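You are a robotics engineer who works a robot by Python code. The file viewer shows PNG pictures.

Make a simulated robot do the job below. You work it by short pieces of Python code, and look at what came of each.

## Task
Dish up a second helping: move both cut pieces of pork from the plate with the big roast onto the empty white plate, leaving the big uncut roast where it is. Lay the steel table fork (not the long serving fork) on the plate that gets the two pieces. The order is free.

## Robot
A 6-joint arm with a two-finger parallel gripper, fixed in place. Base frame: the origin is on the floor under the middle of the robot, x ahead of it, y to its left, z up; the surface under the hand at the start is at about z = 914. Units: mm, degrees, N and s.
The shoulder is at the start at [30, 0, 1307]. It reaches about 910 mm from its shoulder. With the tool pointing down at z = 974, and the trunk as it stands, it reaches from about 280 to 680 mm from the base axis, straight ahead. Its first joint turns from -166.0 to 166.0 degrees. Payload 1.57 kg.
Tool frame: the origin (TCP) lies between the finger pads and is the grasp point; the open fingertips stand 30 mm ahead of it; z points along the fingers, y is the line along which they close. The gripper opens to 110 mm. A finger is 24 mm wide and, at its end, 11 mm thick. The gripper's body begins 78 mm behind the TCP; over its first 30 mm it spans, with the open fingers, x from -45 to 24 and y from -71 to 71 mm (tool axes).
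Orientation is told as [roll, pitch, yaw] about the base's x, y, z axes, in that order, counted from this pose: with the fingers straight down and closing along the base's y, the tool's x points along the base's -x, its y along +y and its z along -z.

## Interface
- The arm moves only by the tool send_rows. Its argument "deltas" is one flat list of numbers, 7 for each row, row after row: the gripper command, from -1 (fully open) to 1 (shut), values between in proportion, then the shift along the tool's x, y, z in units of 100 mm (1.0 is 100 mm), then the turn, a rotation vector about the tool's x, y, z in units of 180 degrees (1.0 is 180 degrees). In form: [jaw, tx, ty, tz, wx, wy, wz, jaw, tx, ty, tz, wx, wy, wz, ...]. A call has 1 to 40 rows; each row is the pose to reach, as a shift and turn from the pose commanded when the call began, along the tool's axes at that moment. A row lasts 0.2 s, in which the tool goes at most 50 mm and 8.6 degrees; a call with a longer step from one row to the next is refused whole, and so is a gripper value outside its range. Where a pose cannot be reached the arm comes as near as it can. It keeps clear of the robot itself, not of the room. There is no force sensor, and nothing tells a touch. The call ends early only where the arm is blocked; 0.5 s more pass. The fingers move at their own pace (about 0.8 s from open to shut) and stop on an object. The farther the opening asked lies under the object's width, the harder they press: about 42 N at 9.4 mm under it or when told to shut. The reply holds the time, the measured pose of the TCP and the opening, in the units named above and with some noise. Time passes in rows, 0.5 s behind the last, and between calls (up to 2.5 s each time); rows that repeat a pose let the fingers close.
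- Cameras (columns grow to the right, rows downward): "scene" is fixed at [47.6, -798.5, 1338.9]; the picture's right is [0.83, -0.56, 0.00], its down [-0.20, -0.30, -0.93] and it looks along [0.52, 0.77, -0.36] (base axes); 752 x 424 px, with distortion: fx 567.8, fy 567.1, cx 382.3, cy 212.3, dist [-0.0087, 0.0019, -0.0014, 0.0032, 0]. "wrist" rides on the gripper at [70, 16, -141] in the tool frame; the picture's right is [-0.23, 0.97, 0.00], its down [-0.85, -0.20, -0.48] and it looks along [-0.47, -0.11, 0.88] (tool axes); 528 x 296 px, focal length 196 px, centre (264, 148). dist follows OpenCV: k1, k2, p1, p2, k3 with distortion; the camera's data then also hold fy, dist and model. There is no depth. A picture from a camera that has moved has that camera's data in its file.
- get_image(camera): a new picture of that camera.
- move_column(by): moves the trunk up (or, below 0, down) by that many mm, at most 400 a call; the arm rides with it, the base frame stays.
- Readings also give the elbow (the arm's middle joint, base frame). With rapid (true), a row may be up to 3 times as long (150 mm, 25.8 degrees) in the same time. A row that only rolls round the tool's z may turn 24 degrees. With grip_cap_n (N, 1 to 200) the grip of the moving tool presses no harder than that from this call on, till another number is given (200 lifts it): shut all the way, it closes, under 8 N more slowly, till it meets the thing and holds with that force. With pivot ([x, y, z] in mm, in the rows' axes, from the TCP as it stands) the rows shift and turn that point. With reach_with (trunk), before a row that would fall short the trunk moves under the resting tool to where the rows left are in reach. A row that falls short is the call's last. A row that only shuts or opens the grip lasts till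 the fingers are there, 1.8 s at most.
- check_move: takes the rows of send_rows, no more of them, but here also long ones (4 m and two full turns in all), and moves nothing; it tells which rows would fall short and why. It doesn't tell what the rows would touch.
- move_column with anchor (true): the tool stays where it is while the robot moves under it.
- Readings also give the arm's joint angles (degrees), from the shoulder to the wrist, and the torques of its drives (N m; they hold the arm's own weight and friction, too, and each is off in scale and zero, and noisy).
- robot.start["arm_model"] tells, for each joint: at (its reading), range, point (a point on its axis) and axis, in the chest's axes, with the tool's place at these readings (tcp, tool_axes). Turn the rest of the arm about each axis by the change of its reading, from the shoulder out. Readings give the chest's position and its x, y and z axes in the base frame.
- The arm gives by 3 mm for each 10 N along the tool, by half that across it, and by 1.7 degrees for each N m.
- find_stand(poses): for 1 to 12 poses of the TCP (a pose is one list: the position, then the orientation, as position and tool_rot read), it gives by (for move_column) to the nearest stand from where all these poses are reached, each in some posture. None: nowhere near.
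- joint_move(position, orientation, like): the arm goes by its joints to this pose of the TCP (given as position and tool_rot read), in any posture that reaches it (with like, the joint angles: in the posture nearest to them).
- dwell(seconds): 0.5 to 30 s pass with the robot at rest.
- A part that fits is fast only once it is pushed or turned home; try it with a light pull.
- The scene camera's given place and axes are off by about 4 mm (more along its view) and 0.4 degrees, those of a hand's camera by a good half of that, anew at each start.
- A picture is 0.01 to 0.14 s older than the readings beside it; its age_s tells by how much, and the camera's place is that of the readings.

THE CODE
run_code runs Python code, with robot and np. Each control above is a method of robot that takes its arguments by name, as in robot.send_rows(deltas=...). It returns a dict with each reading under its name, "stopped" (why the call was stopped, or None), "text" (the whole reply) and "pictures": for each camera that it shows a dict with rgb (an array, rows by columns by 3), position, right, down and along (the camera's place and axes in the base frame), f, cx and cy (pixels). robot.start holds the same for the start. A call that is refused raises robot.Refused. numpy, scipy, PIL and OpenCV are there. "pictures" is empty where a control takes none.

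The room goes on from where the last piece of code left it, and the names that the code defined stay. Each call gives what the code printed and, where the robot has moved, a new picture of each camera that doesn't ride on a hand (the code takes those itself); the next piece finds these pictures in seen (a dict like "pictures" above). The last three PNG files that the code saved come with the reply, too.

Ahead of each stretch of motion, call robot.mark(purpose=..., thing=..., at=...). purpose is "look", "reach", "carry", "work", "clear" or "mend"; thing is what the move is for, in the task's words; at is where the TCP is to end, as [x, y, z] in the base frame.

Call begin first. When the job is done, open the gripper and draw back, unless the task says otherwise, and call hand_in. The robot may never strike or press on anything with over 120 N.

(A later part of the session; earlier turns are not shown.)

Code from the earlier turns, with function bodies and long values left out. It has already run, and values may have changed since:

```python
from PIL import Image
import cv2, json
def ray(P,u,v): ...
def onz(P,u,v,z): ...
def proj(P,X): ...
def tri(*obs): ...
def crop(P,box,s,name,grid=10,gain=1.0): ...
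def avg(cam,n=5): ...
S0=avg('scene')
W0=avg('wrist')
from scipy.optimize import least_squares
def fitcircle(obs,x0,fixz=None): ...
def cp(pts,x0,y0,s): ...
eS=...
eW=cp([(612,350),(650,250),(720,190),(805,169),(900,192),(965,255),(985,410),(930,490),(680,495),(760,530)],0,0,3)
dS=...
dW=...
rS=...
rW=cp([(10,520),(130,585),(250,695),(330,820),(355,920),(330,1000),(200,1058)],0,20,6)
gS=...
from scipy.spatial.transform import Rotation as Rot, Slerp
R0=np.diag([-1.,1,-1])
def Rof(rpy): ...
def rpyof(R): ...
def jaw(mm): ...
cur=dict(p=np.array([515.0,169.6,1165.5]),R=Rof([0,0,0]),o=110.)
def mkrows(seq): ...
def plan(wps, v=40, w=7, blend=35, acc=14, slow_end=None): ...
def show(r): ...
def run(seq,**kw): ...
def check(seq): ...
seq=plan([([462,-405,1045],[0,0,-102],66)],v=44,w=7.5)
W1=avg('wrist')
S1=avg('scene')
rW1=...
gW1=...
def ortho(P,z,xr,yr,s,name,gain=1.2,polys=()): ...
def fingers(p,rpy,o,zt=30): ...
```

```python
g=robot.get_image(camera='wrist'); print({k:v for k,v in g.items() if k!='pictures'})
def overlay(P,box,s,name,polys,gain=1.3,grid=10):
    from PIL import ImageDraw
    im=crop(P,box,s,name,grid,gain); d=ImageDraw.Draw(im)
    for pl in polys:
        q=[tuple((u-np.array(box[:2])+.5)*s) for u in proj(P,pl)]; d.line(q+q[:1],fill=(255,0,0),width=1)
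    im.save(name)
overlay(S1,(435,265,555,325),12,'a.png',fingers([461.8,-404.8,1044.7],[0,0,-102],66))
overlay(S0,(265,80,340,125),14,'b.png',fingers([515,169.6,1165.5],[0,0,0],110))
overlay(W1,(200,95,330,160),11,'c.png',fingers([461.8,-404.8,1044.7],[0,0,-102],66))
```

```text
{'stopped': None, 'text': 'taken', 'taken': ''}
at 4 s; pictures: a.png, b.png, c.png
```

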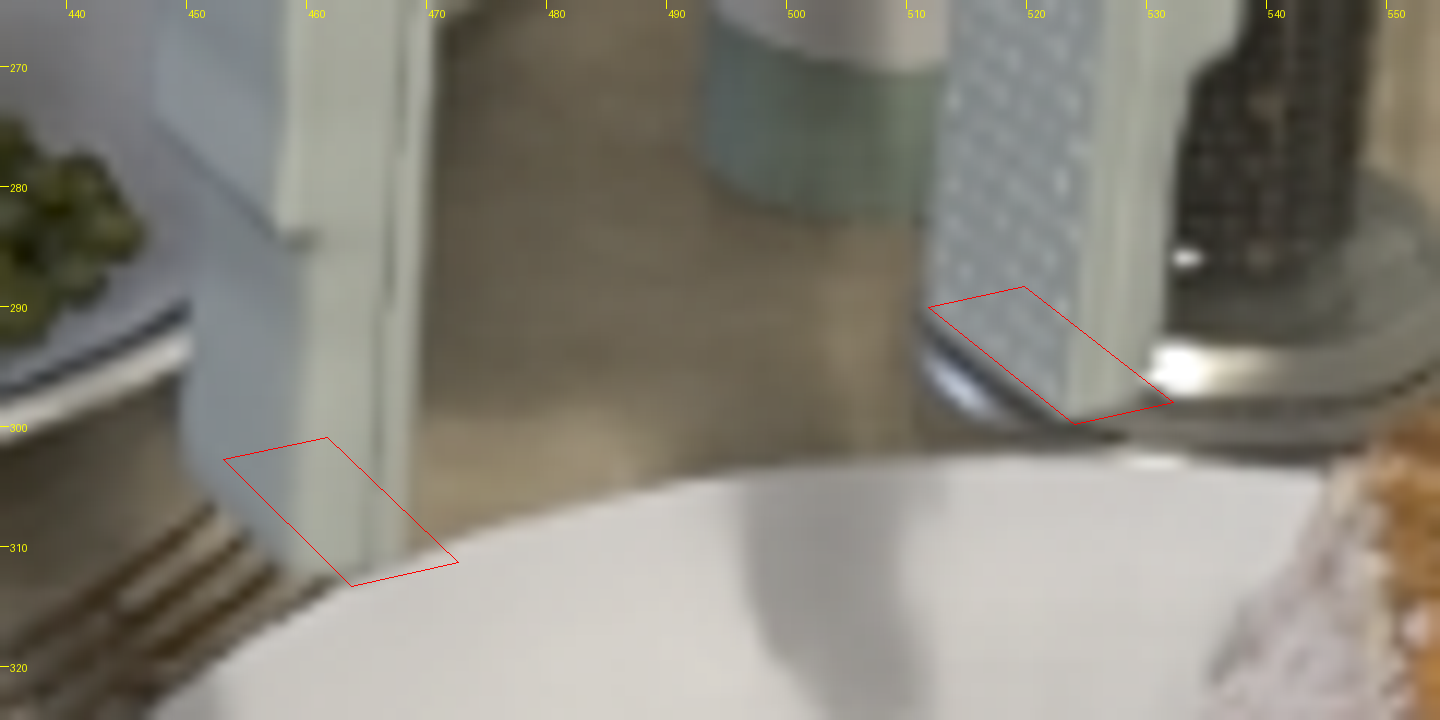

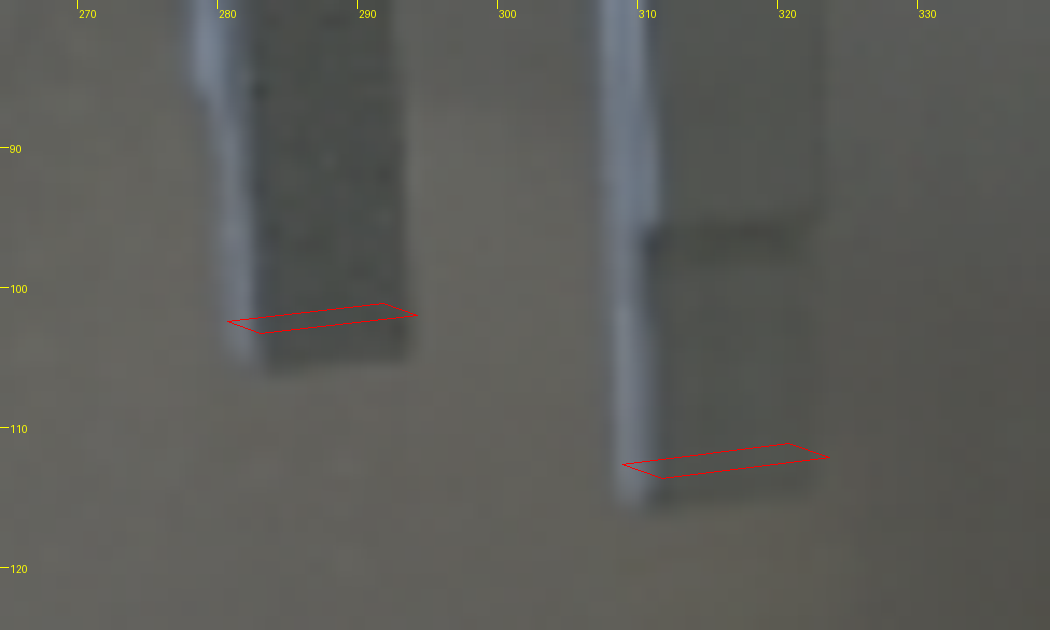

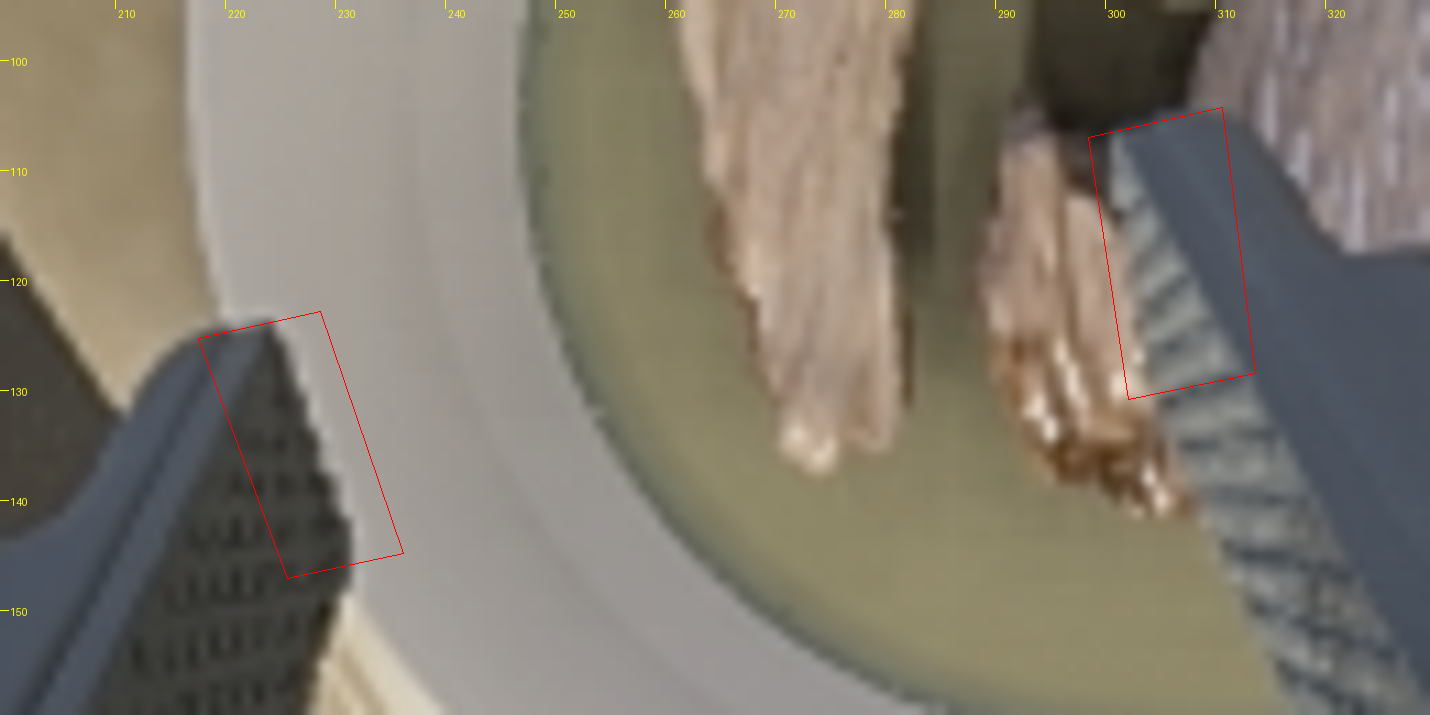

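```python
def adj(P,c):
    Q=dict(P);M=np.stack([P['right'],P['down'],P['along']],1)
    u,_,vt=np.linalg.svd(M);M=u@vt
    Q['position']=np.array(P['position'])+M@c[:3]
    M2=M@Rot.from_rotvec(c[3:6],degrees=True).as_matrix()
    Q['right'],Q['down'],Q['along']=M2.T
    return Q
def circres(P,pts,c):
    r=[]
    for q in pts:
        X=onz(P,q[0],q[1],c[2]);d=X[:2]-c[:2];t=np.arctan2(d[1],d[0])
        for it in range(2):
            tt=t+np.array([0,1e-3]);C=proj(P,np.stack([c[0]+c[3]*np.cos(tt),c[1]+c[3]*np.sin(tt),c[2]+0*tt],1))
            g=(C[1]-C[0])/1e-3; t+=(q-C[0])@g/(g@g)
        r.append((g[0]*(q-C[0])[1]-g[1]*(q-C[0])[0])/np.linalg.norm(g))
    return r
def tip(p,rpy,a,y): return np.array(p)+Rof(rpy)@np.array([a,y,30])
T0=([515,169.6,1165.5],[0,0,0]);T1=([461.7,-404.8,1044.7],[0,0,-102.05])
tipsS=[(S1,tip(*T1,12,35.2),(511.5,290.5)),(S1,tip(*T1,-12,35.2),(523.5,299.7)),(S1,tip(*T1,-12,-35.2),(468.3,310.3)),(S0,tip(*T0,12,55),(283.2,106.2)),(S0,tip(*T0,-12,55),(293.7,105.3))]
tipsW=[(W1,tip(*T1,12,-35.2),(224.3,123.3)),(W1,tip(*T1,-12,-35.2),(231.5,145.5)),(W1,tip(*T1,12,35.2),(300.3,106.7)),(W0,tip(*T0,12,-55),(203.5,128.3)),(W0,tip(*T0,-12,-55),(212.3,149.5)),(W0,tip(*T0,12,55),(323.3,101.5)),(W0,tip(*T0,-12,55),(324.5,125))]
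circ={'empty':[('s',S0,eS),('w',W0,eW)],'dinner':[('s',S0,dS),('w',W0,dW)],'roast':[('s',S0,rS),('w',W0,rW),('w',W1,rW1)],'gravy':[('s',S0,gS),('w',W1,gW1)]}
c0={'empty':[596,160,930,131],'dinner':[505,-130,933,131],'roast':[519,-439,934,131],'gravy':[517,-440,921,91]}
def BA(circ,c0,ptsobs=()):
    names=list(circ)
    def res(x,detail=False):
        cs,cw=x[:6],x[6:12];r={}
        r['prior']=list(cs/np.array([4,4,6,.4,.4,.4])*.5)+list(cw/np.array([2.3,2.3,3.5,.25,.25,.25])*.5)
        r['tS']=np.ravel([proj(adj(P,cs),X)[0]-q for P,X,q in tipsS])*.8
        r['tW']=np.ravel([proj(adj(P,cw),X)[0]-q for P,X,q in tipsW])*.6
        for i,n in enumerate(names):
            r[n]=np.concatenate([circres(adj(P,cs if k=='s' else cw),pts,x[12+4*i:16+4*i]) for k,P,pts in circ[n]])
        return r if detail else np.concatenate([np.ravel(v) for v in r.values()])
    o=least_squares(res,np.r_[np.zeros(12),np.ravel([c0[n] for n in names])],loss='soft_l1',f_scale=.7,x_scale='jac')
    print('scene',o.x[:6].round(2),'wrist',o.x[6:12].round(2))
    for i,n in enumerate(names): print(n,o.x[12+4*i:16+4*i].round(1))
    for k,v in res(o.x,True).items(): print(k,np.round(v,1).tolist())
    return o.x[:6],o.x[6:12]
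CS,CW=BA(circ,c0)
s0,w0,w1=adj(S0,CS),adj(W0,CW),adj(W1,CW)
print('A',tri((s0,482,336.5),(w1,276.5,58)),'B',tri((s0,495,336.5),(w1,288,61.5)),'C',tri((s0,476.5,351),(w1,261.5,85)),'D',tri((s0,504,371),(w1,273,136)),'E',tri((s0,515,367),(w1,280,134)))
print('fork end',tri((s0,347,361.5),(w1,140.5,53)))
print('tine tip',tri((s0,454.3,305.2),(w0,61.5,134.5)),tri((s0,460.5,309.5),(w0,58,136.5)))
print('neck',tri((s0,413,326.5),(w0,30,99)))
```

```text
scene [ 0.44 -2.89 -7.22 -0.07  0.04  0.3 ] wrist [ 1.1   0.88  1.6   0.02 -0.2  -0.34]
empty [596.7 158.6 931.7 130.8]
dinner [ 506.1 -130.7  934.   131.1]
roast [ 518.5 -441.1  935.   130.8]
gravy [ 517.8 -442.   921.1   91.6]
prior [0.1, -0.4, -0.6, -0.1, 0.0, 0.4, 0.2, 0.2, 0.2, 0.0, -0.4, -0.7]
tS [0.1, -0.3, 0.2, -0.1, 1.0, 1.4, -0.5, -0.7, 0.0, -1.1]
tW [0.8, -0.8, 1.1, -0.8, 0.3, -0.8, -0.5, -0.1, -0.5, 0.2, -1.9, 0.6, -1.2, 1.3]
empty [-0.2, 0.8, 0.2, 0.1, 0.2, -0.2, 0.3, 0.3, 0.4, 0.7, 0.6, -0.2, -0.4, -1.2, -0.1, 0.7, 0.7, -0.7, -0.7, -0.2, 0.4, -0.3]
dinner [-0.1, 0.3, 0.3, 0.8, 0.8, -0.3, -0.4, -0.2, 0.5, 1.0, 1.3, 0.2, -0.0, -0.4, -1.4, -0.7, -0.0, 0.7, 0.2, -0.2, 0.0, -0.6, -0.4, 0.1, 1.7, 1.0]
roast [0.2, -0.4, 0.4, -0.3, -0.2, 0.2, -0.6, -0.1, 0.1, -0.1, -0.8, 0.6, -0.3, -0.1, 1.4, 0.9, -0.2, -0.4, -0.3, -0.4, -0.8, -0.0, 0.0, -0.1, 0.3, -0.6, 0.7, -1.2, -0.5, 2.2, 1.4, 2.1, 0.3]
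gravy [0.4, -0.0, -0.1, -0.2, 0.0, -0.6, 0.4, 1.2, 0.4, -0.5, -0.5, -0.9, -0.6, -0.3, 0.1, 0.5, 0.5, 0.5, 0.3, -1.1, -0.7, 0.3, -0.2, -0.7, 1.1]
A (array([ 495.1, -362.4,  930.7]), [0.8, 0.8]) B (array([ 506.8, -372.3,  931.8]), [0.2, 0.2]) C (array([ 466. , -383. ,  932.2]), [0.4, 0.4]) D (array([ 451.4, -445.2,  947.8]), [2.7, 2.7]) E (array([ 463. , -447.4,  949.5]), [0.3, 0.3])
fork end (array([ 339.9, -285. ,  909. ]), [0.9, 0.9])
tine tip (array([ 520.3, -277.1,  925.8]), [1.2, 1.2]) (array([ 522.4, -289. ,  924.4]), [0.5, 0.5])
neck (array([ 440.6, -285.7,  924.2]), [1.2, 1.2])
at 4 s; pictures: none, as the robot has not moved
```

```python
print('p2 tip',tri((s0,518,356),(w1,292.5,106)),tri((s0,518,356),(w1,292.5,104)))
print('p2 left',tri((s0,519,366),(w1,289,120)))
# height of piece 1's far top edge
def edge_tri(sp,wpoly):
    wp=np.array(wpoly,float);ts=np.linspace(0,len(wp)-1,200)
    c=[tri((s0,*sp),(w1,np.interp(t,range(len(wp)),wp[:,0]),np.interp(t,range(len(wp)),wp[:,1]))) for t in ts]
    return min(c,key=lambda a:a[1][0])
far=[(290,62),(288,70),(284.5,84),(282,97),(280.5,110),(281,122),(281,133)]
for sp in[(498,339),(499.5,345),(502,351),(505,357),(510,361),(515,365)]: print(sp,edge_tri(sp,far))
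near=[(261,86),(262,97),(264,110),(268,122),(271,134)]
for sp in[(479,351),(484,356),(490,362),(497,367)]: print('near',sp,edge_tri(sp,near))
G=([476.5,-396,954],[0,0,-114],38)
ortho(w1,937,(420,540),(-490,-340),8,'a.png',polys=fingers(*G))
overlay(s0,(460,320,580,400),11,'b.png',fingers(*G)+fingers(*G,zt=10),gain=1.1)
```

```text
p2 tip (array([ 492.5, -423.6,  938. ]), [0.8, 0.8]) (array([ 493.8, -421.9,  936.5]), [1.3, 1.3])
p2 left (array([ 480.4, -438.5,  938.1]), [0.5, 0.5])
(498, 339) (array([ 498.8, -385.3,  938.4]), [0.0, 0.0])
(499.5, 345) (array([ 491.7, -395. ,  937.7]), [0.0, 0.0])
(502, 351) (array([ 483.5, -407.3,  939.3]), [0.0, 0.0])
(505, 357) (array([ 477.4, -418.2,  939.7]), [0.0, 0.0])
(510, 361) (array([ 471.7, -431.3,  944.3]), [0.0, 0.0])
(515, 365) (array([ 466.4, -443.7,  948.5]), [0.0, 0.0])
near (479, 351) (array([ 463.6, -388.9,  936.6]), [0.0, 0.0])
near (484, 356) (array([ 459.4, -401.9,  938.8]), [0.0, 0.0])
near (490, 362) (array([ 456. , -415.3,  939.7]), [0.0, 0.0])
near (497, 367) (array([ 454.6, -428. ,  941.1]), [0.0, 0.0])
at 4 s; pictures: a.png, b.png
```

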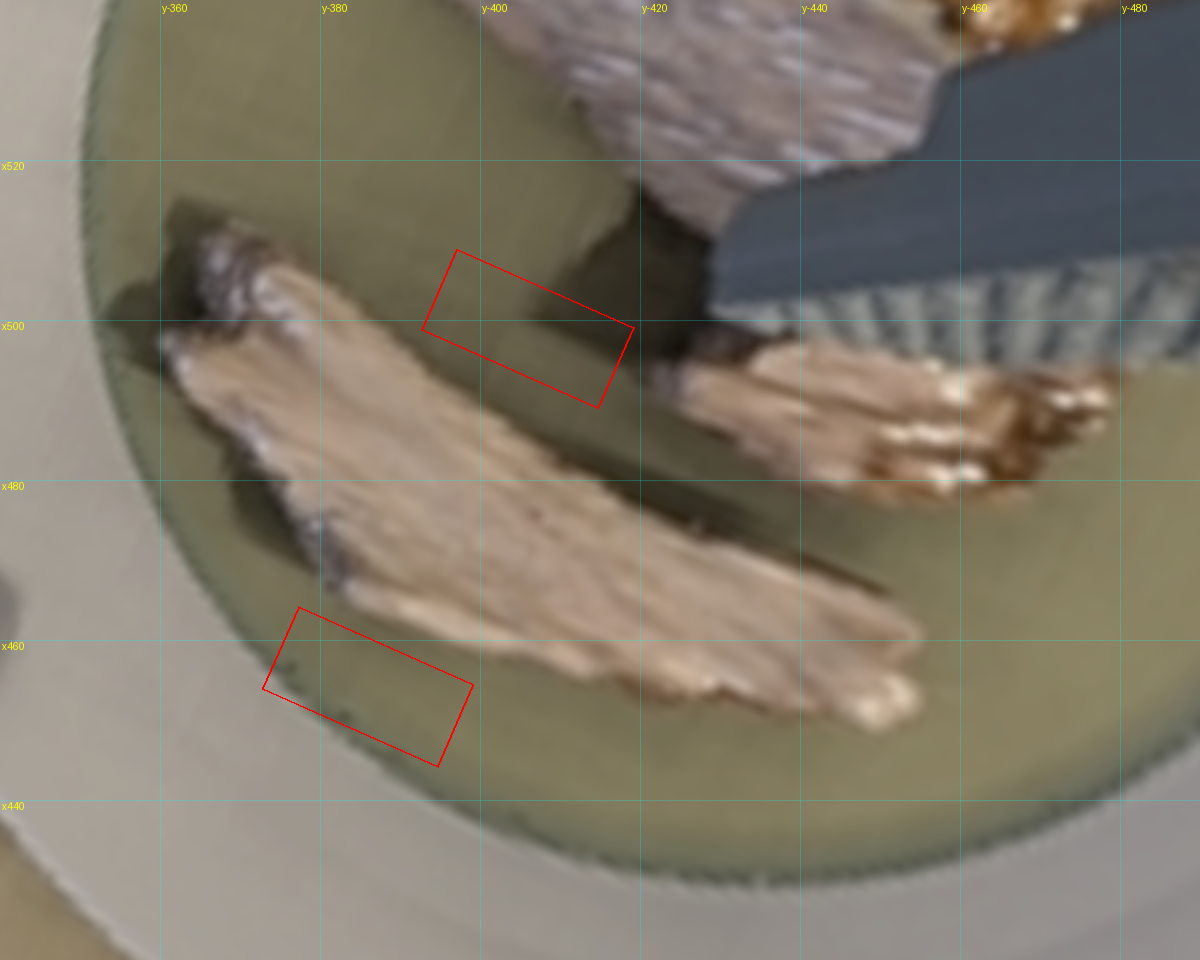

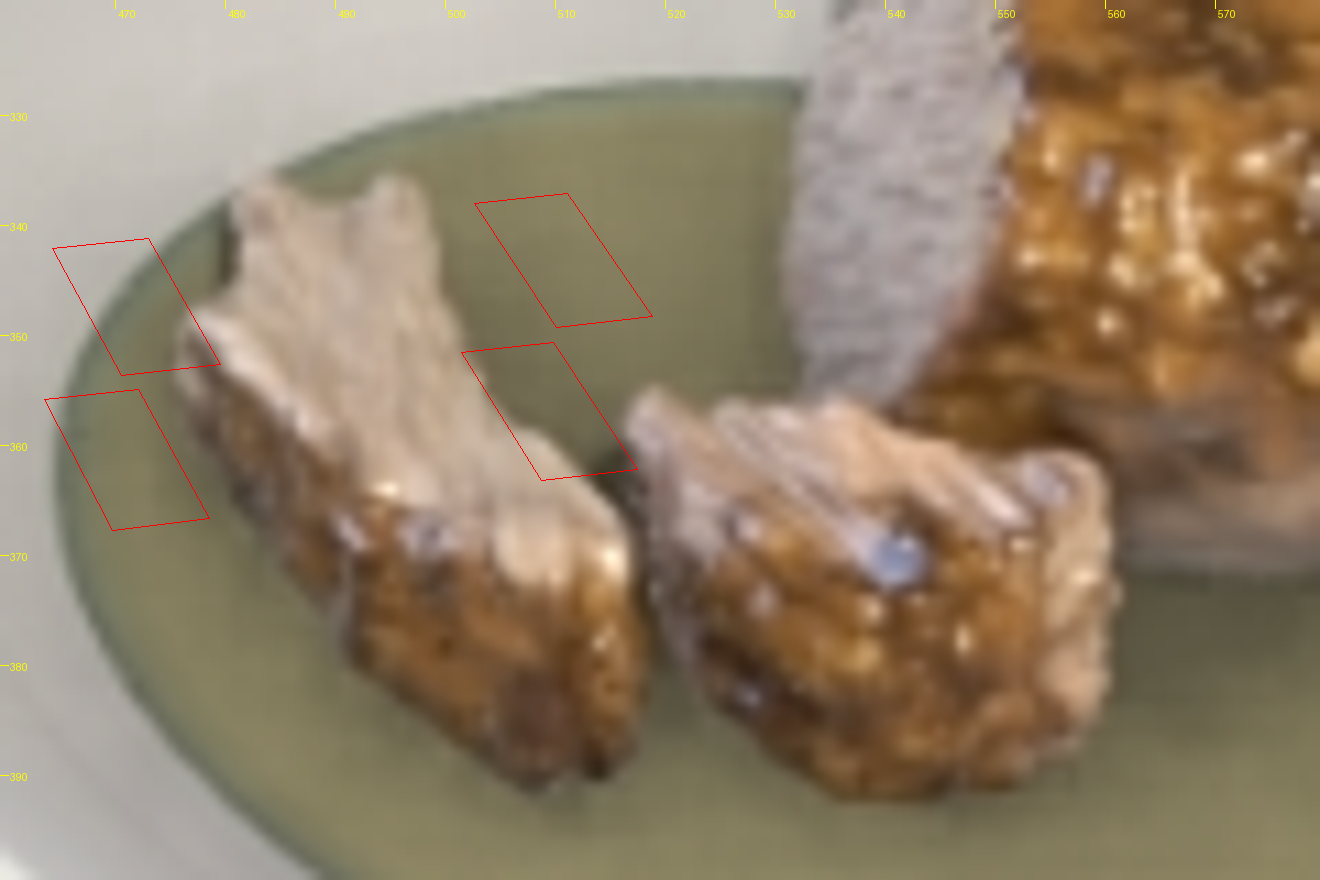

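```python
def setopen(seq,o,i0=0): return [(p,R,(o if i>=i0 else cur['o'])) for i,(p,R,_) in enumerate(seq)]
g1=[476.5,-396.5,953.5]
seq=setopen(plan([([476.5,-396.5,995],[0,0,-114],41),(g1,[0,0,-114],41)],v=22,w=5,blend=15,acc=8,slow_end=4),41)
check(seq)
robot.mark(purpose='reach',thing='first cut piece of pork',at=g1)
r=run(seq)
W2=avg('wrist',3);S2=avg('scene',3)
crop(W2,(150,20,410,200),5,'a.png',20,1.2)
crop(S2,(440,290,620,410),7,'b.png',20,1.1)
```

```text
8 every row is in reach
{'stopped': None, 't': 6.3, 'position': [476.8, -396.7, 954.0], 'tool_rot': [-0.1, -0.1, -113.8], 'opening': 41.1, 'joint angles': [41.5, 71.5, 0.0, 60.4, -15.1, 56.2, 57.4], 'joint torques': [0.38, -23.81, -1.23, -4.99, 0.23, -0.21, -0.17], 'chest position': [-0.6, 0.2, 1306.3]}
err [ 0.3 -0.2  0.5]
at 7 s; pictures: scene, a.png, b.png
```

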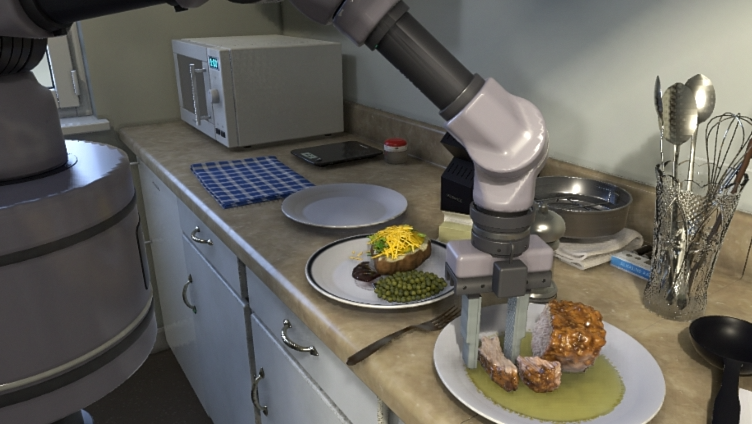

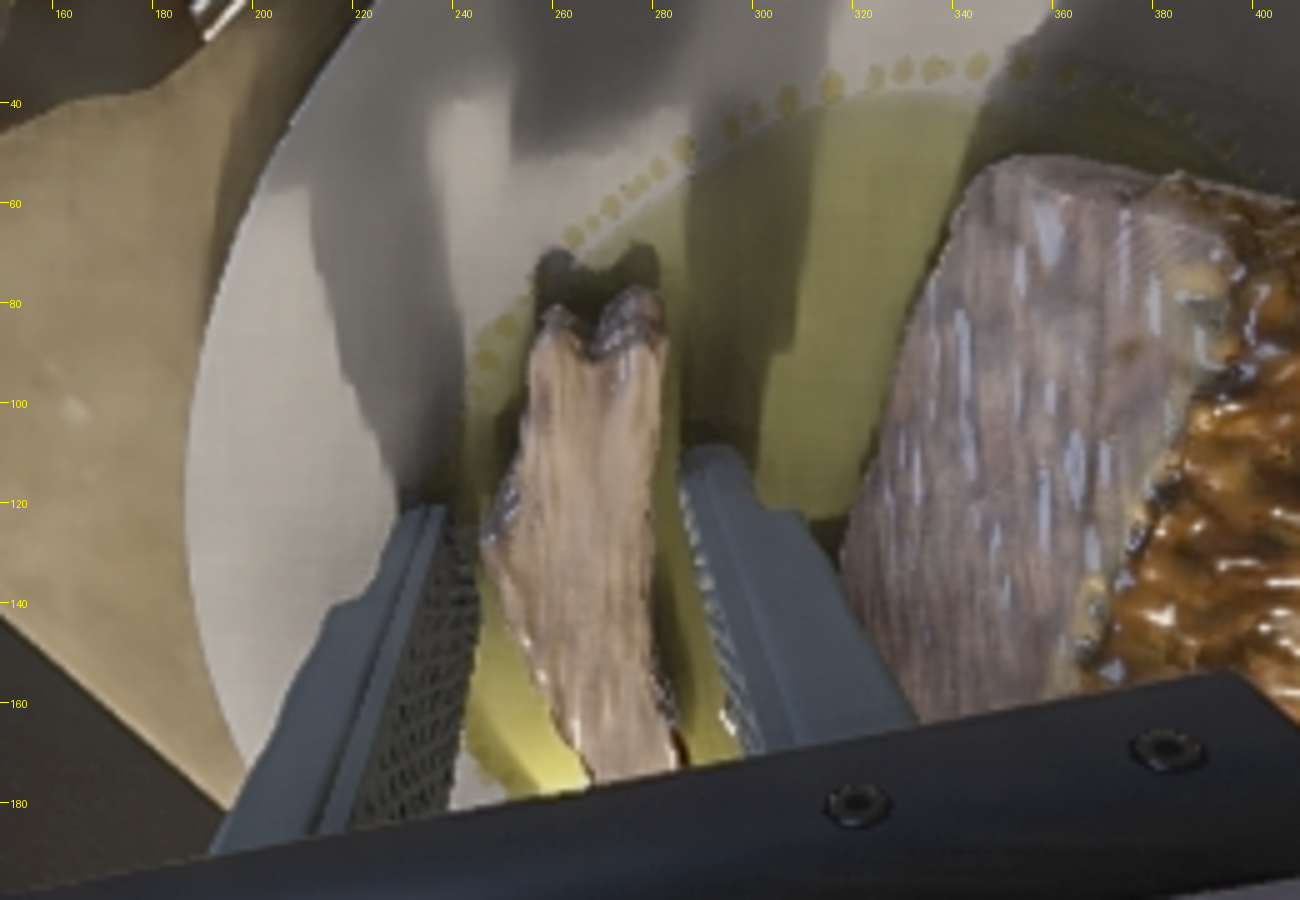

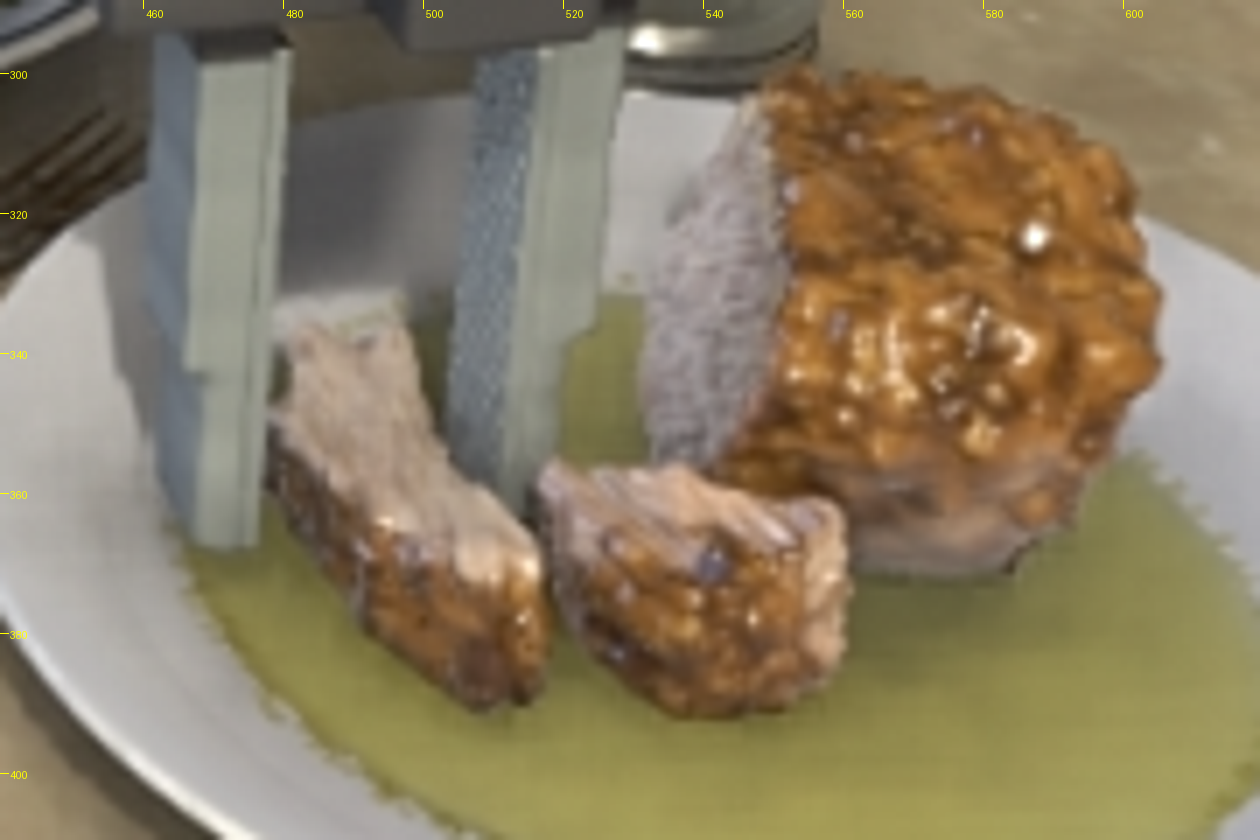

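```python
robot.mark(purpose='reach',thing='first cut piece of pork',at=g1)
r=run([(cur['p'],cur['R'],0)],grip_cap_n=15)
W3=avg('wrist',2)
crop(W3,(150,20,410,200),5,'a.png',20,1.2)
crop(S0,(410,70,560,230),6,'b.png',10,2.0)
for u,v in[(441,209),(470,214),(481,215)]: print(onz(s0,u,v,914).round())
o,d=ray(s0,437,90)
for y in(0,30,60,90,120): print((o+d*(y-o[1])/d[1]).round())
print('well',fitcircle([(w0,cp([(278,480),(330,345),(420,270),(530,241),(650,272),(745,365),(778,475),(740,600),(650,680),(530,710),(400,675),(310,590)],180,40,6)),(s0,cp([(163,213),(200,175),(290,143),(400,132),(500,146),(565,185),(578,215)],270,170,5))],[596,158,918,83]))
```

```text
{'stopped': None, 't': 9.0, 'position': [476.7, -396.6, 954.3], 'tool_rot': [-0.1, -0.1, -113.8], 'opening': 24.6, 'joint angles': [41.6, 71.4, 0.0, 60.5, -15.0, 56.1, 57.4], 'joint torques': [-0.18, -23.69, -0.88, -5.27, 0.18, -0.21, -0.19], 'chest position': [-0.5, 0.2, 1306.3]}
err [ 0.2 -0.1  0.8]
[770.  53. 914.]
[800.  -4. 914.]
[815. -21. 914.]
[ 706.    0. 1175.]
[ 731.   30. 1169.]
[ 755.   60. 1163.]
[ 780.   90. 1156.]
[ 805.  120. 1150.]
well (array([595.5, 159.5, 914.6,  87.2]), np.float64(0.88))
at 9 s; pictures: scene, a.png, b.png
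```

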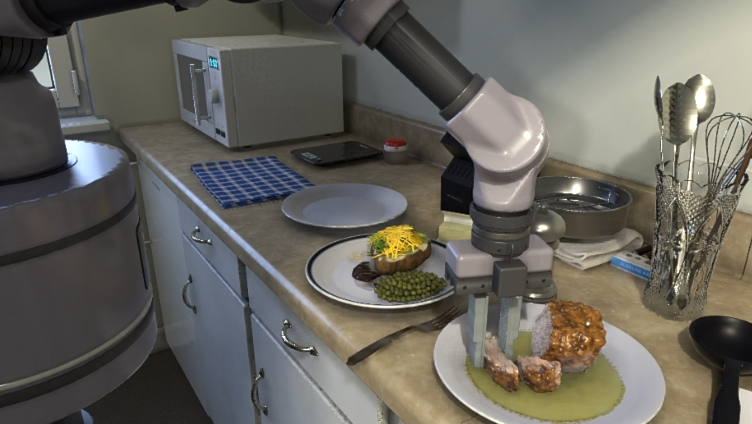

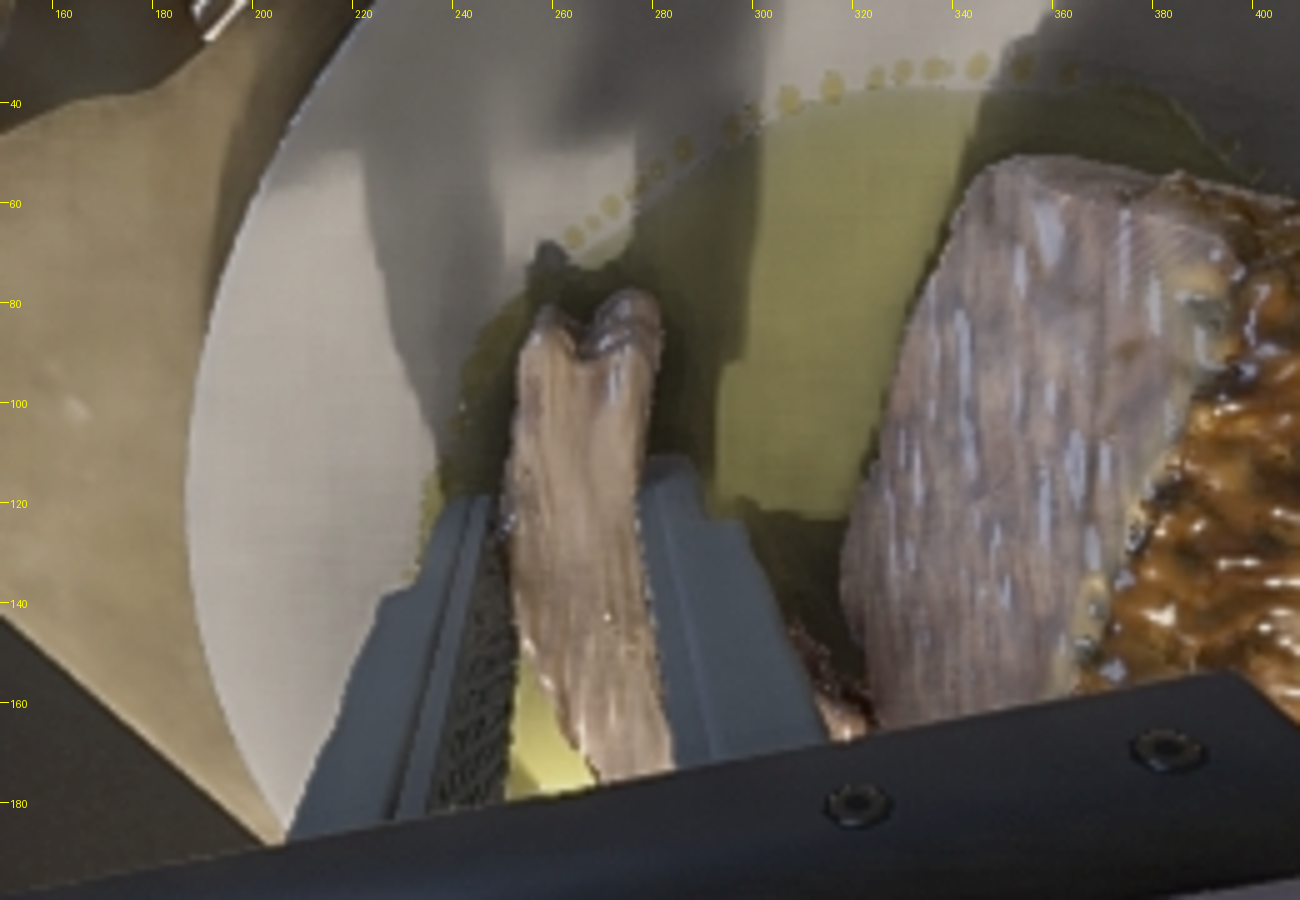

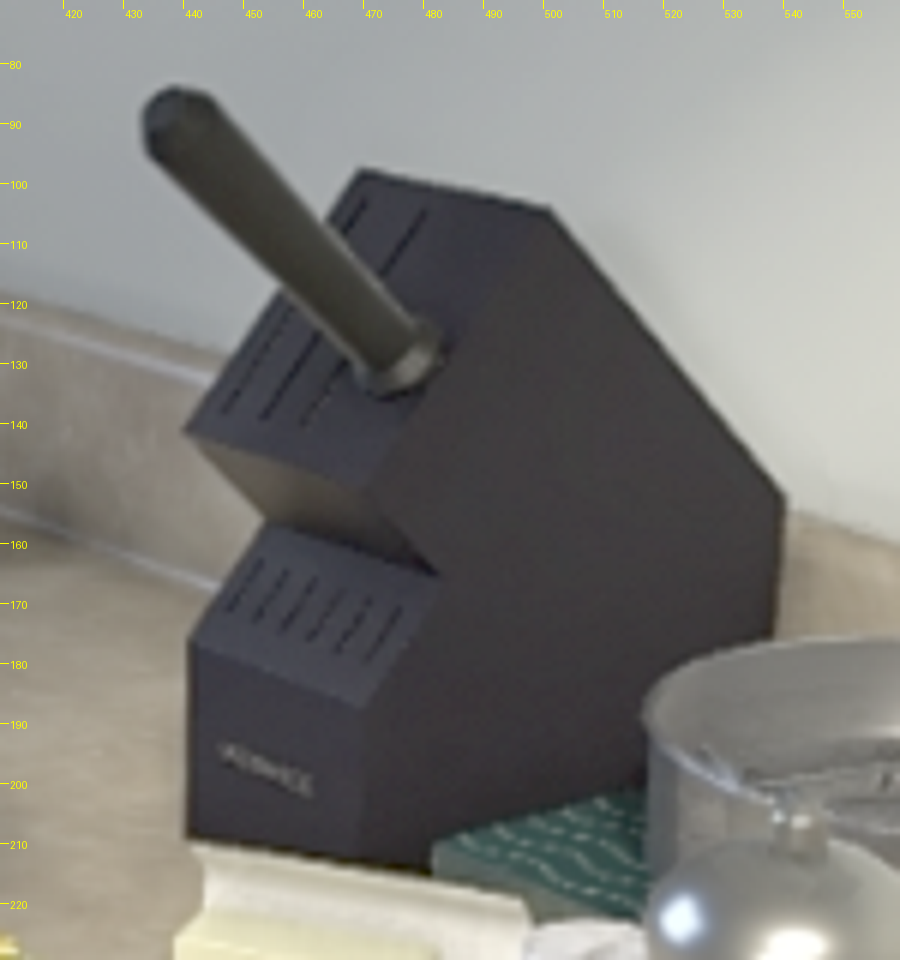

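```python
robot.mark(purpose='carry',thing='first cut piece of pork',at=[612,205,953])
seq=setopen(plan([([478,-394,1020],[0,0,-114],0)],v=18,acc=6),0)
r=run(seq)
W4=avg('wrist',3);S4=avg('scene',3)
crop(W4,(150,20,410,200),5,'a.png',20,1.2)
crop(S4,(440,250,620,410),6,'b.png',20,1.1)
```

```text
{'stopped': None, 't': 10.8, 'position': [479.5, -393.6, 1020.4], 'tool_rot': [-0.3, -0.1, -113.8], 'opening': 23.4, 'joint angles': [41.2, 63.5, 0.0, 64.0, -16.7, 61.6, 56.1], 'joint torques': [-0.2, -22.94, -1.19, -5.65, 0.18, -0.19, -0.22], 'chest position': [-0.3, 0.2, 1306.3]}
err [1.5 0.4 0.4]
at 11 s; pictures: scene, a.png, b.png
```

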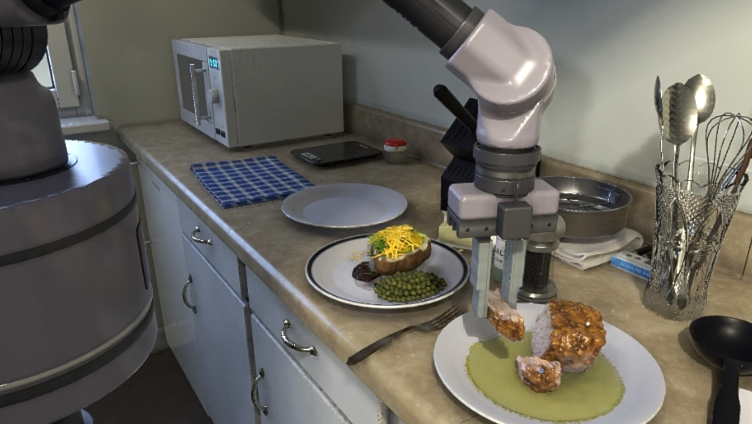

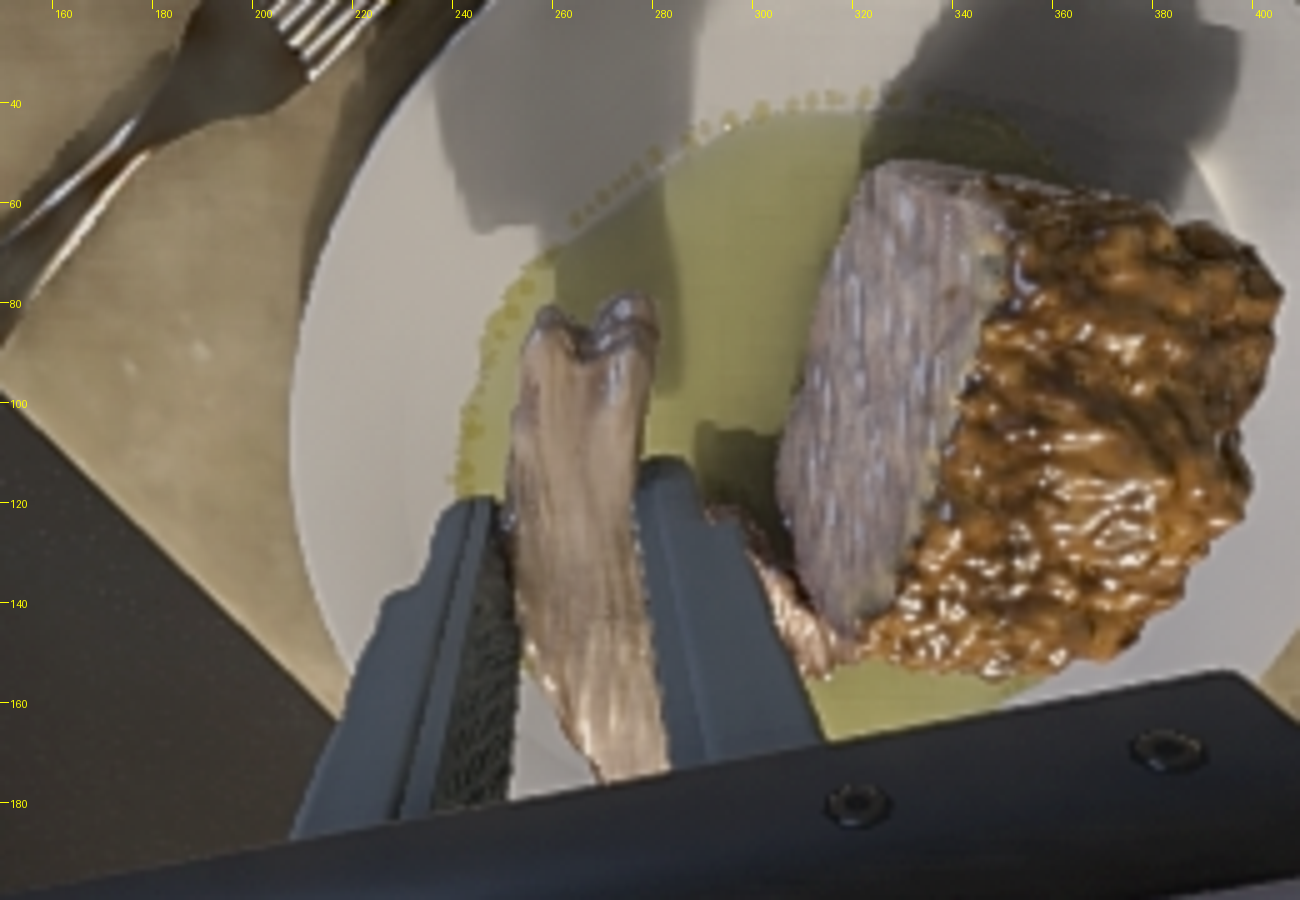

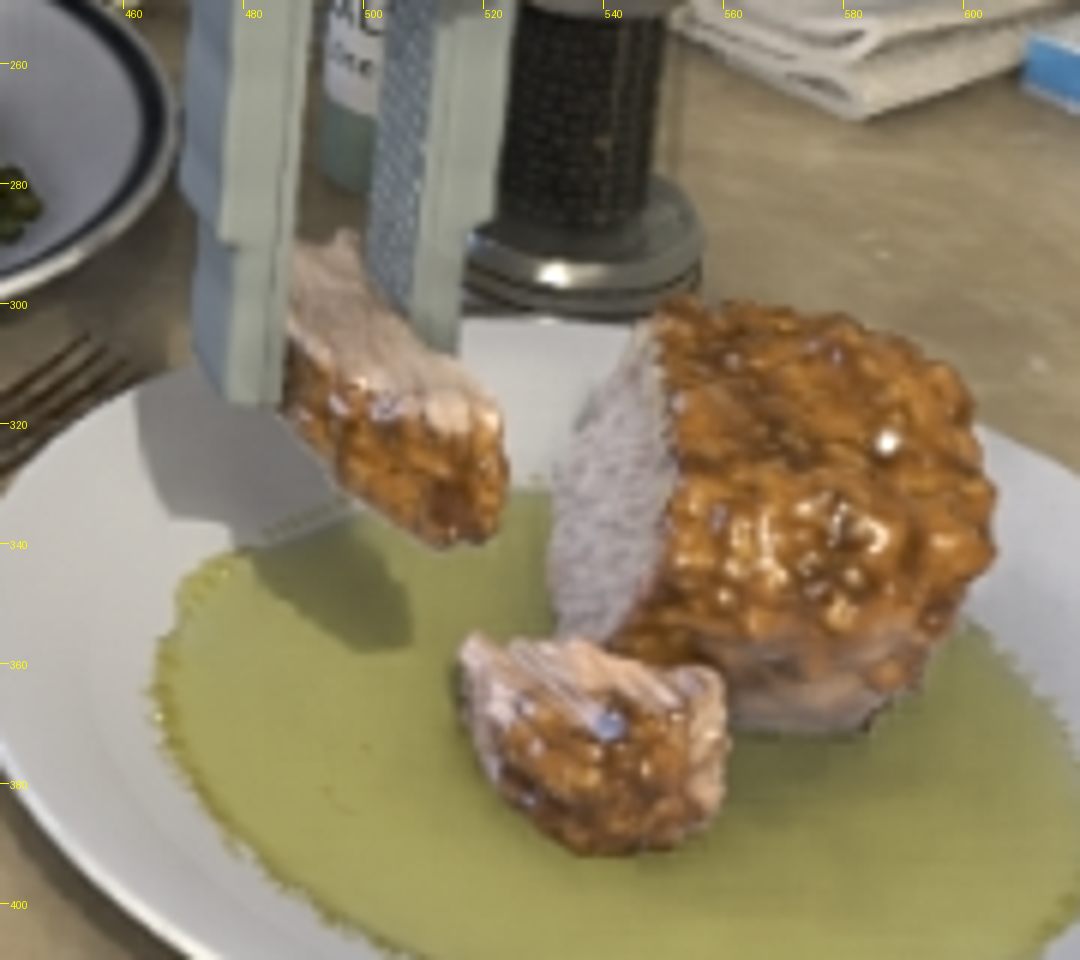

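```python
seq=setopen(plan([([487,-350,1062],[0,0,-108],0),([545,-80,1075],[0,0,-68],0),([600,170,1045],[0,0,-30],0),([609,206,995],[0,0,-25],0)],v=38,w=7,blend=40,acc=9,slow_end=7),0)
check(seq)
r=run(seq)
W5=avg('wrist',3);S5=avg('scene',3)
crop(W5,(0,0,528,296),3,'a.png',20,1.3)
crop(S5,(260,130,440,240),7,'b.png',20,1.3)
```

```text
22 every row is in reach
{'stopped': None, 't': 15.7, 'position': [608.7, 206.2, 996.2], 'tool_rot': [0.0, 0.1, -25.1], 'opening': 23.3, 'joint angles': [-19.6, 69.9, 0.0, 55.1, -17.4, 64.6, 27.1], 'joint torques': [0.05, -24.53, -1.69, -5.51, 0.27, -0.29, -0.15], 'chest position': [-0.6, 0.2, 1306.3]}
err [-0.3  0.2  1.2]
at 16 s; pictures: scene, a.png, b.png
```

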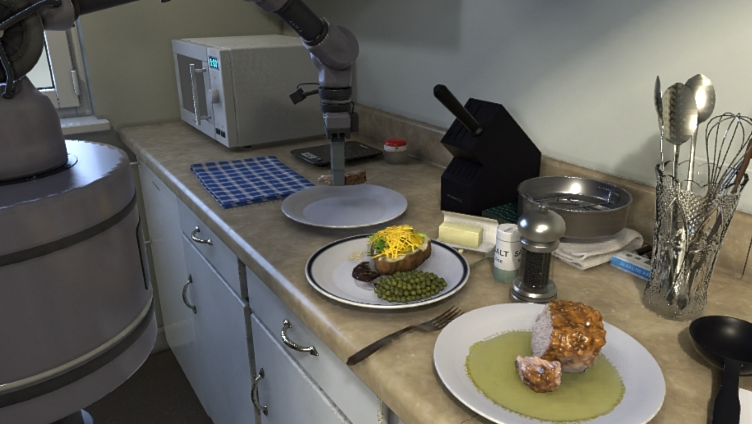

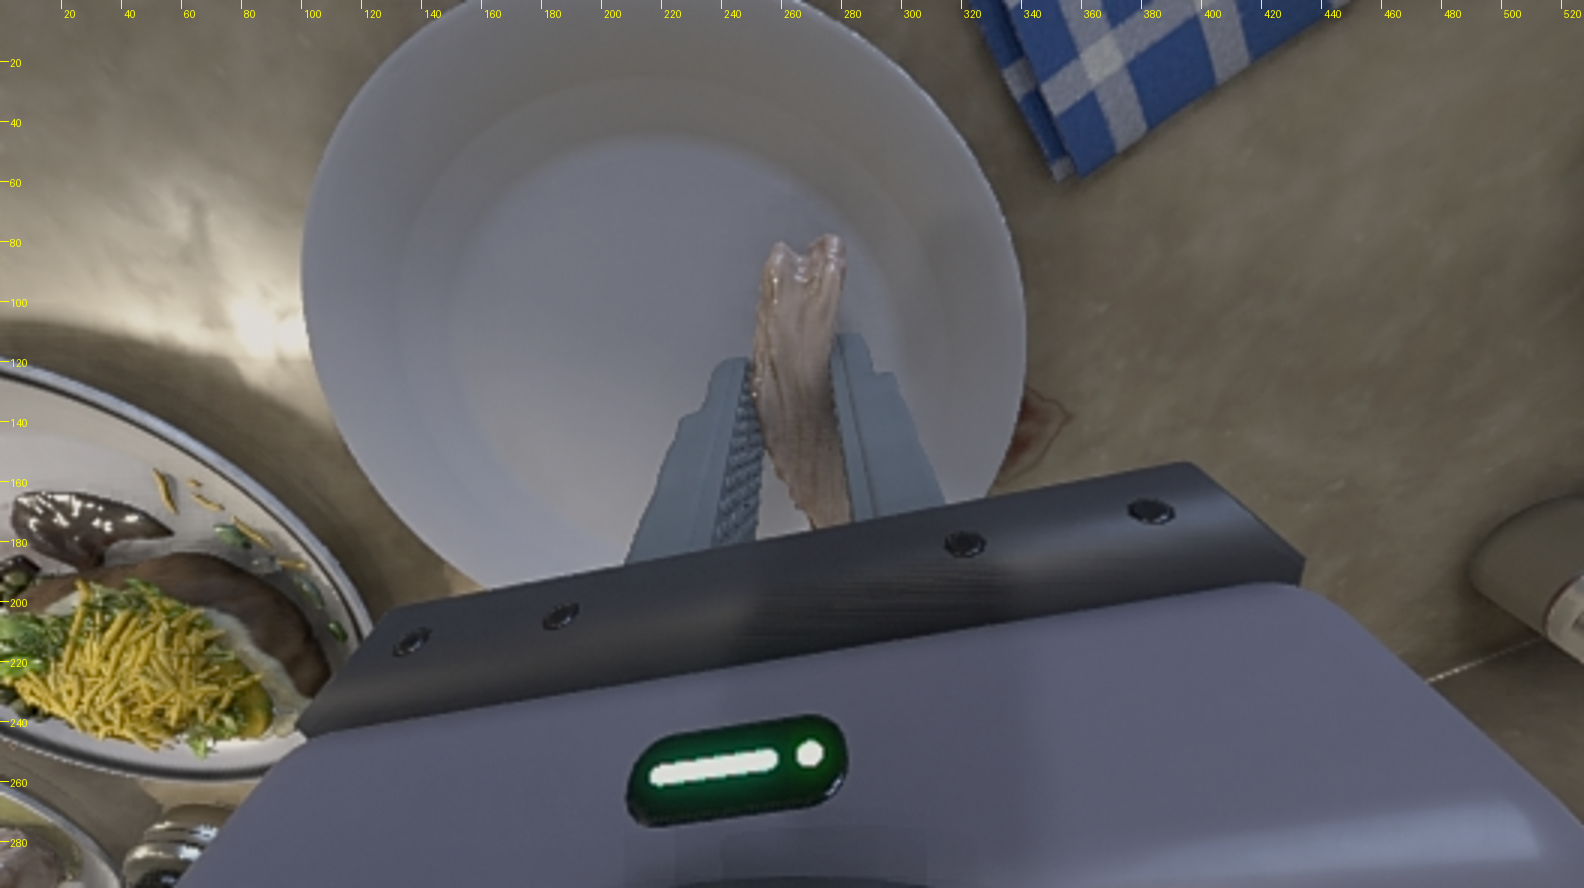

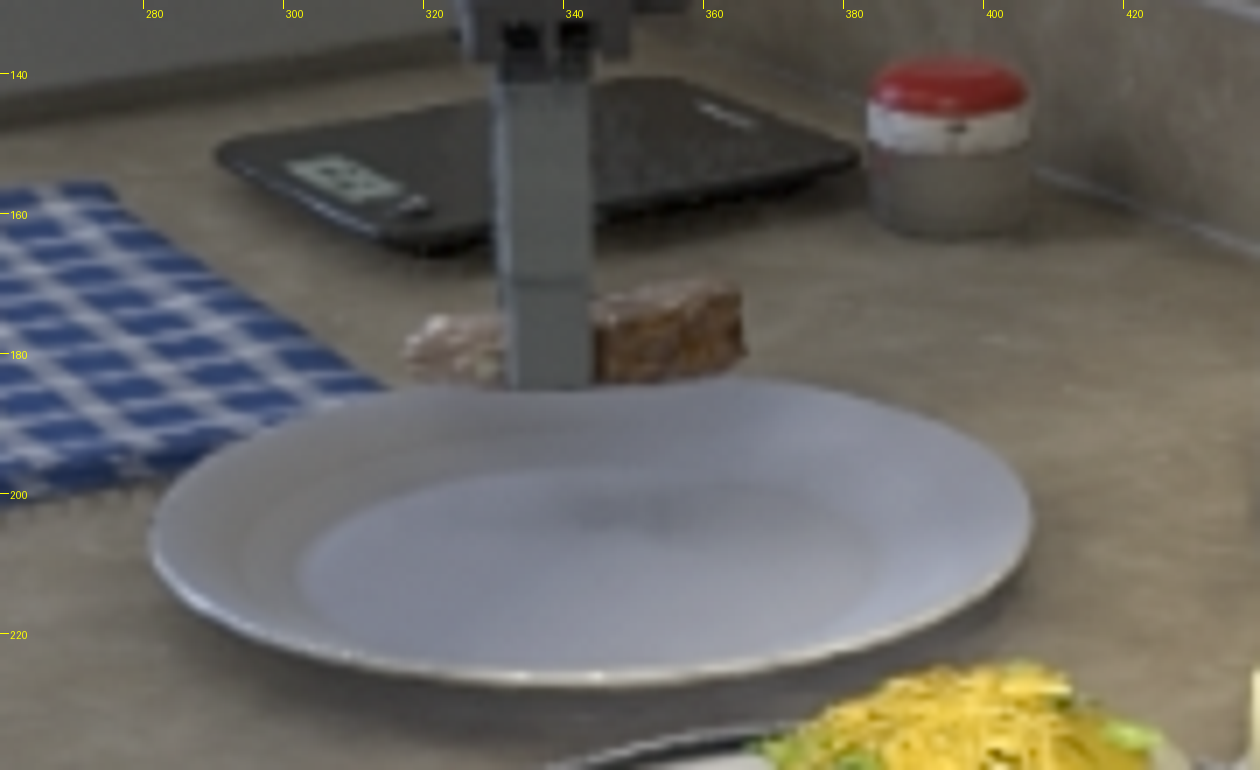

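```python
eW5=cp([(440,2),(360,80),(315,170),(301,270),(315,380),(370,490),(470,585),(985,495),(1020,400),(1026,320),(1000,210),(940,110),(870,45),(800,2)],0,0,3)
wW5=cp([(452,310),(475,225),(540,165),(650,136),(740,150),(810,185),(870,245),(895,310),(470,400),(520,480)],0,0,3)
wW0=cp([(278,480),(330,345),(420,270),(530,241),(650,272),(745,365),(778,475),(740,600),(650,680),(530,710),(400,675),(310,590)],180,40,6)
wS=cp([(300,575),(330,525),(410,485),(540,465),(700,470),(820,497),(885,560)],260,130,7)
circ['empty'].append(('w',W5,eW5)); circ['well']=[('w',W5,wW5),('w',W0,wW0),('s',S5,wS)]; c0['well']=[596,159,917,86]
T5=([608.7,206.2,996.2],[0,0,-25.1])
tipsS+= [(S5,tip(*T5,12,-21.5),(332,184.6)),(S5,tip(*T5,-12,-21.5),(344,184.7))]
CS,CW=BA(circ,c0)
s5=adj(S5,CS)
R=Rof(T5[1]);n=R[:,1];pp=np.array(T5[0])-12*n
for u,v in[(320,183.8),(328,184.5),(348,184.3),(358,183.6),(366,180),(365,170),(317,179)]:
    o,d=ray(s5,u,v);X=o+d*((pp-o)@n)/(d@n);print((R.T@(X-T5[0])).round(1))
```

```text
scene [ 1.22 -0.79 -6.37  0.11 -0.01  0.34] wrist [ 0.99  0.02  2.01 -0.2  -0.3  -0.24]
empty [596.3 156.7 934.5 130.7]
dinner [ 506.1 -130.7  934.8  130.9]
roast [ 517.7 -441.2  935.6  130.4]
gravy [ 517.  -442.1  921.8   91.4]
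well [595.2 159.  919.2  87. ]
prior [0.2, -0.1, -0.5, 0.1, -0.0, 0.4, 0.2, 0.0, 0.3, -0.4, -0.6, -0.5]
tS [0.2, -0.3, 0.3, -0.1, 1.0, 1.4, -0.5, -0.1, 0.0, -0.5, 0.2, 0.1, -0.2, -0.5]
tW [1.0, -0.7, 1.3, -0.6, 0.6, -0.8, -0.3, 0.0, -0.3, 0.3, -1.5, 0.6, -0.9, 1.3]
empty [-0.0, 1.1, 0.5, 0.5, 0.5, -0.1, -0.2, 0.0, 0.3, 0.6, 0.7, -0.1, -1.4, -2.1, -0.8, 0.3, 0.6, -0.7, -0.7, -0.2, -0.3, -0.7, 2.0, 0.2, -0.8, -1.3, 0.5, 1.8, 2.1, 0.1, -0.1, 0.3, 0.2, 0.2, -0.4, -0.4]
dinner [-0.1, 0.3, 0.4, 0.9, 1.0, -0.2, -0.4, -0.2, 0.7, 1.2, 1.6, 0.3, -0.1, -0.5, -1.5, -0.7, 0.1, 0.8, 0.2, -0.3, -0.1, -0.7, -0.4, 0.2, 1.8, 1.0]
roast [0.1, -0.4, 0.6, -0.0, 0.0, 0.3, -0.6, -0.2, 0.1, 0.0, -0.7, 0.6, -0.4, 0.2, 1.6, 1.0, -0.1, -0.4, -0.2, -0.2, -0.8, -0.1, -0.0, -0.1, 0.3, -0.6, 0.7, -1.6, -1.0, 1.8, 1.1, 1.9, 0.3]
gravy [0.3, 0.0, 0.1, -0.0, 0.0, -0.7, 0.3, 1.3, 0.5, -0.3, -0.4, -1.0, -0.7, -0.3, 0.1, 0.5, 0.5, 0.5, 0.3, -1.2, -0.8, 0.2, -0.2, -0.8, 1.0]
well [0.5, 1.6, -0.0, -1.1, -0.7, 0.5, 1.7, 0.5, -0.6, 0.3, 0.3, -0.6, -0.2, 0.5, 0.0, -0.5, -0.2, -0.4, -0.6, -0.7, -0.8, -0.2, -0.8, -0.0, 0.6, 0.1, -0.3, 0.0, 0.6]
[ 37.2 -12.   29.7]
[ 20.4 -12.   32.3]
[-21.9 -12.   34.2]
[-43.3 -12.   33.9]
[-60.5 -12.   26.8]
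[-58.7 -12.    4.6]
[ 42.9 -12.   18.8]
at 16 s; pictures: none, as the robot has not moved
```

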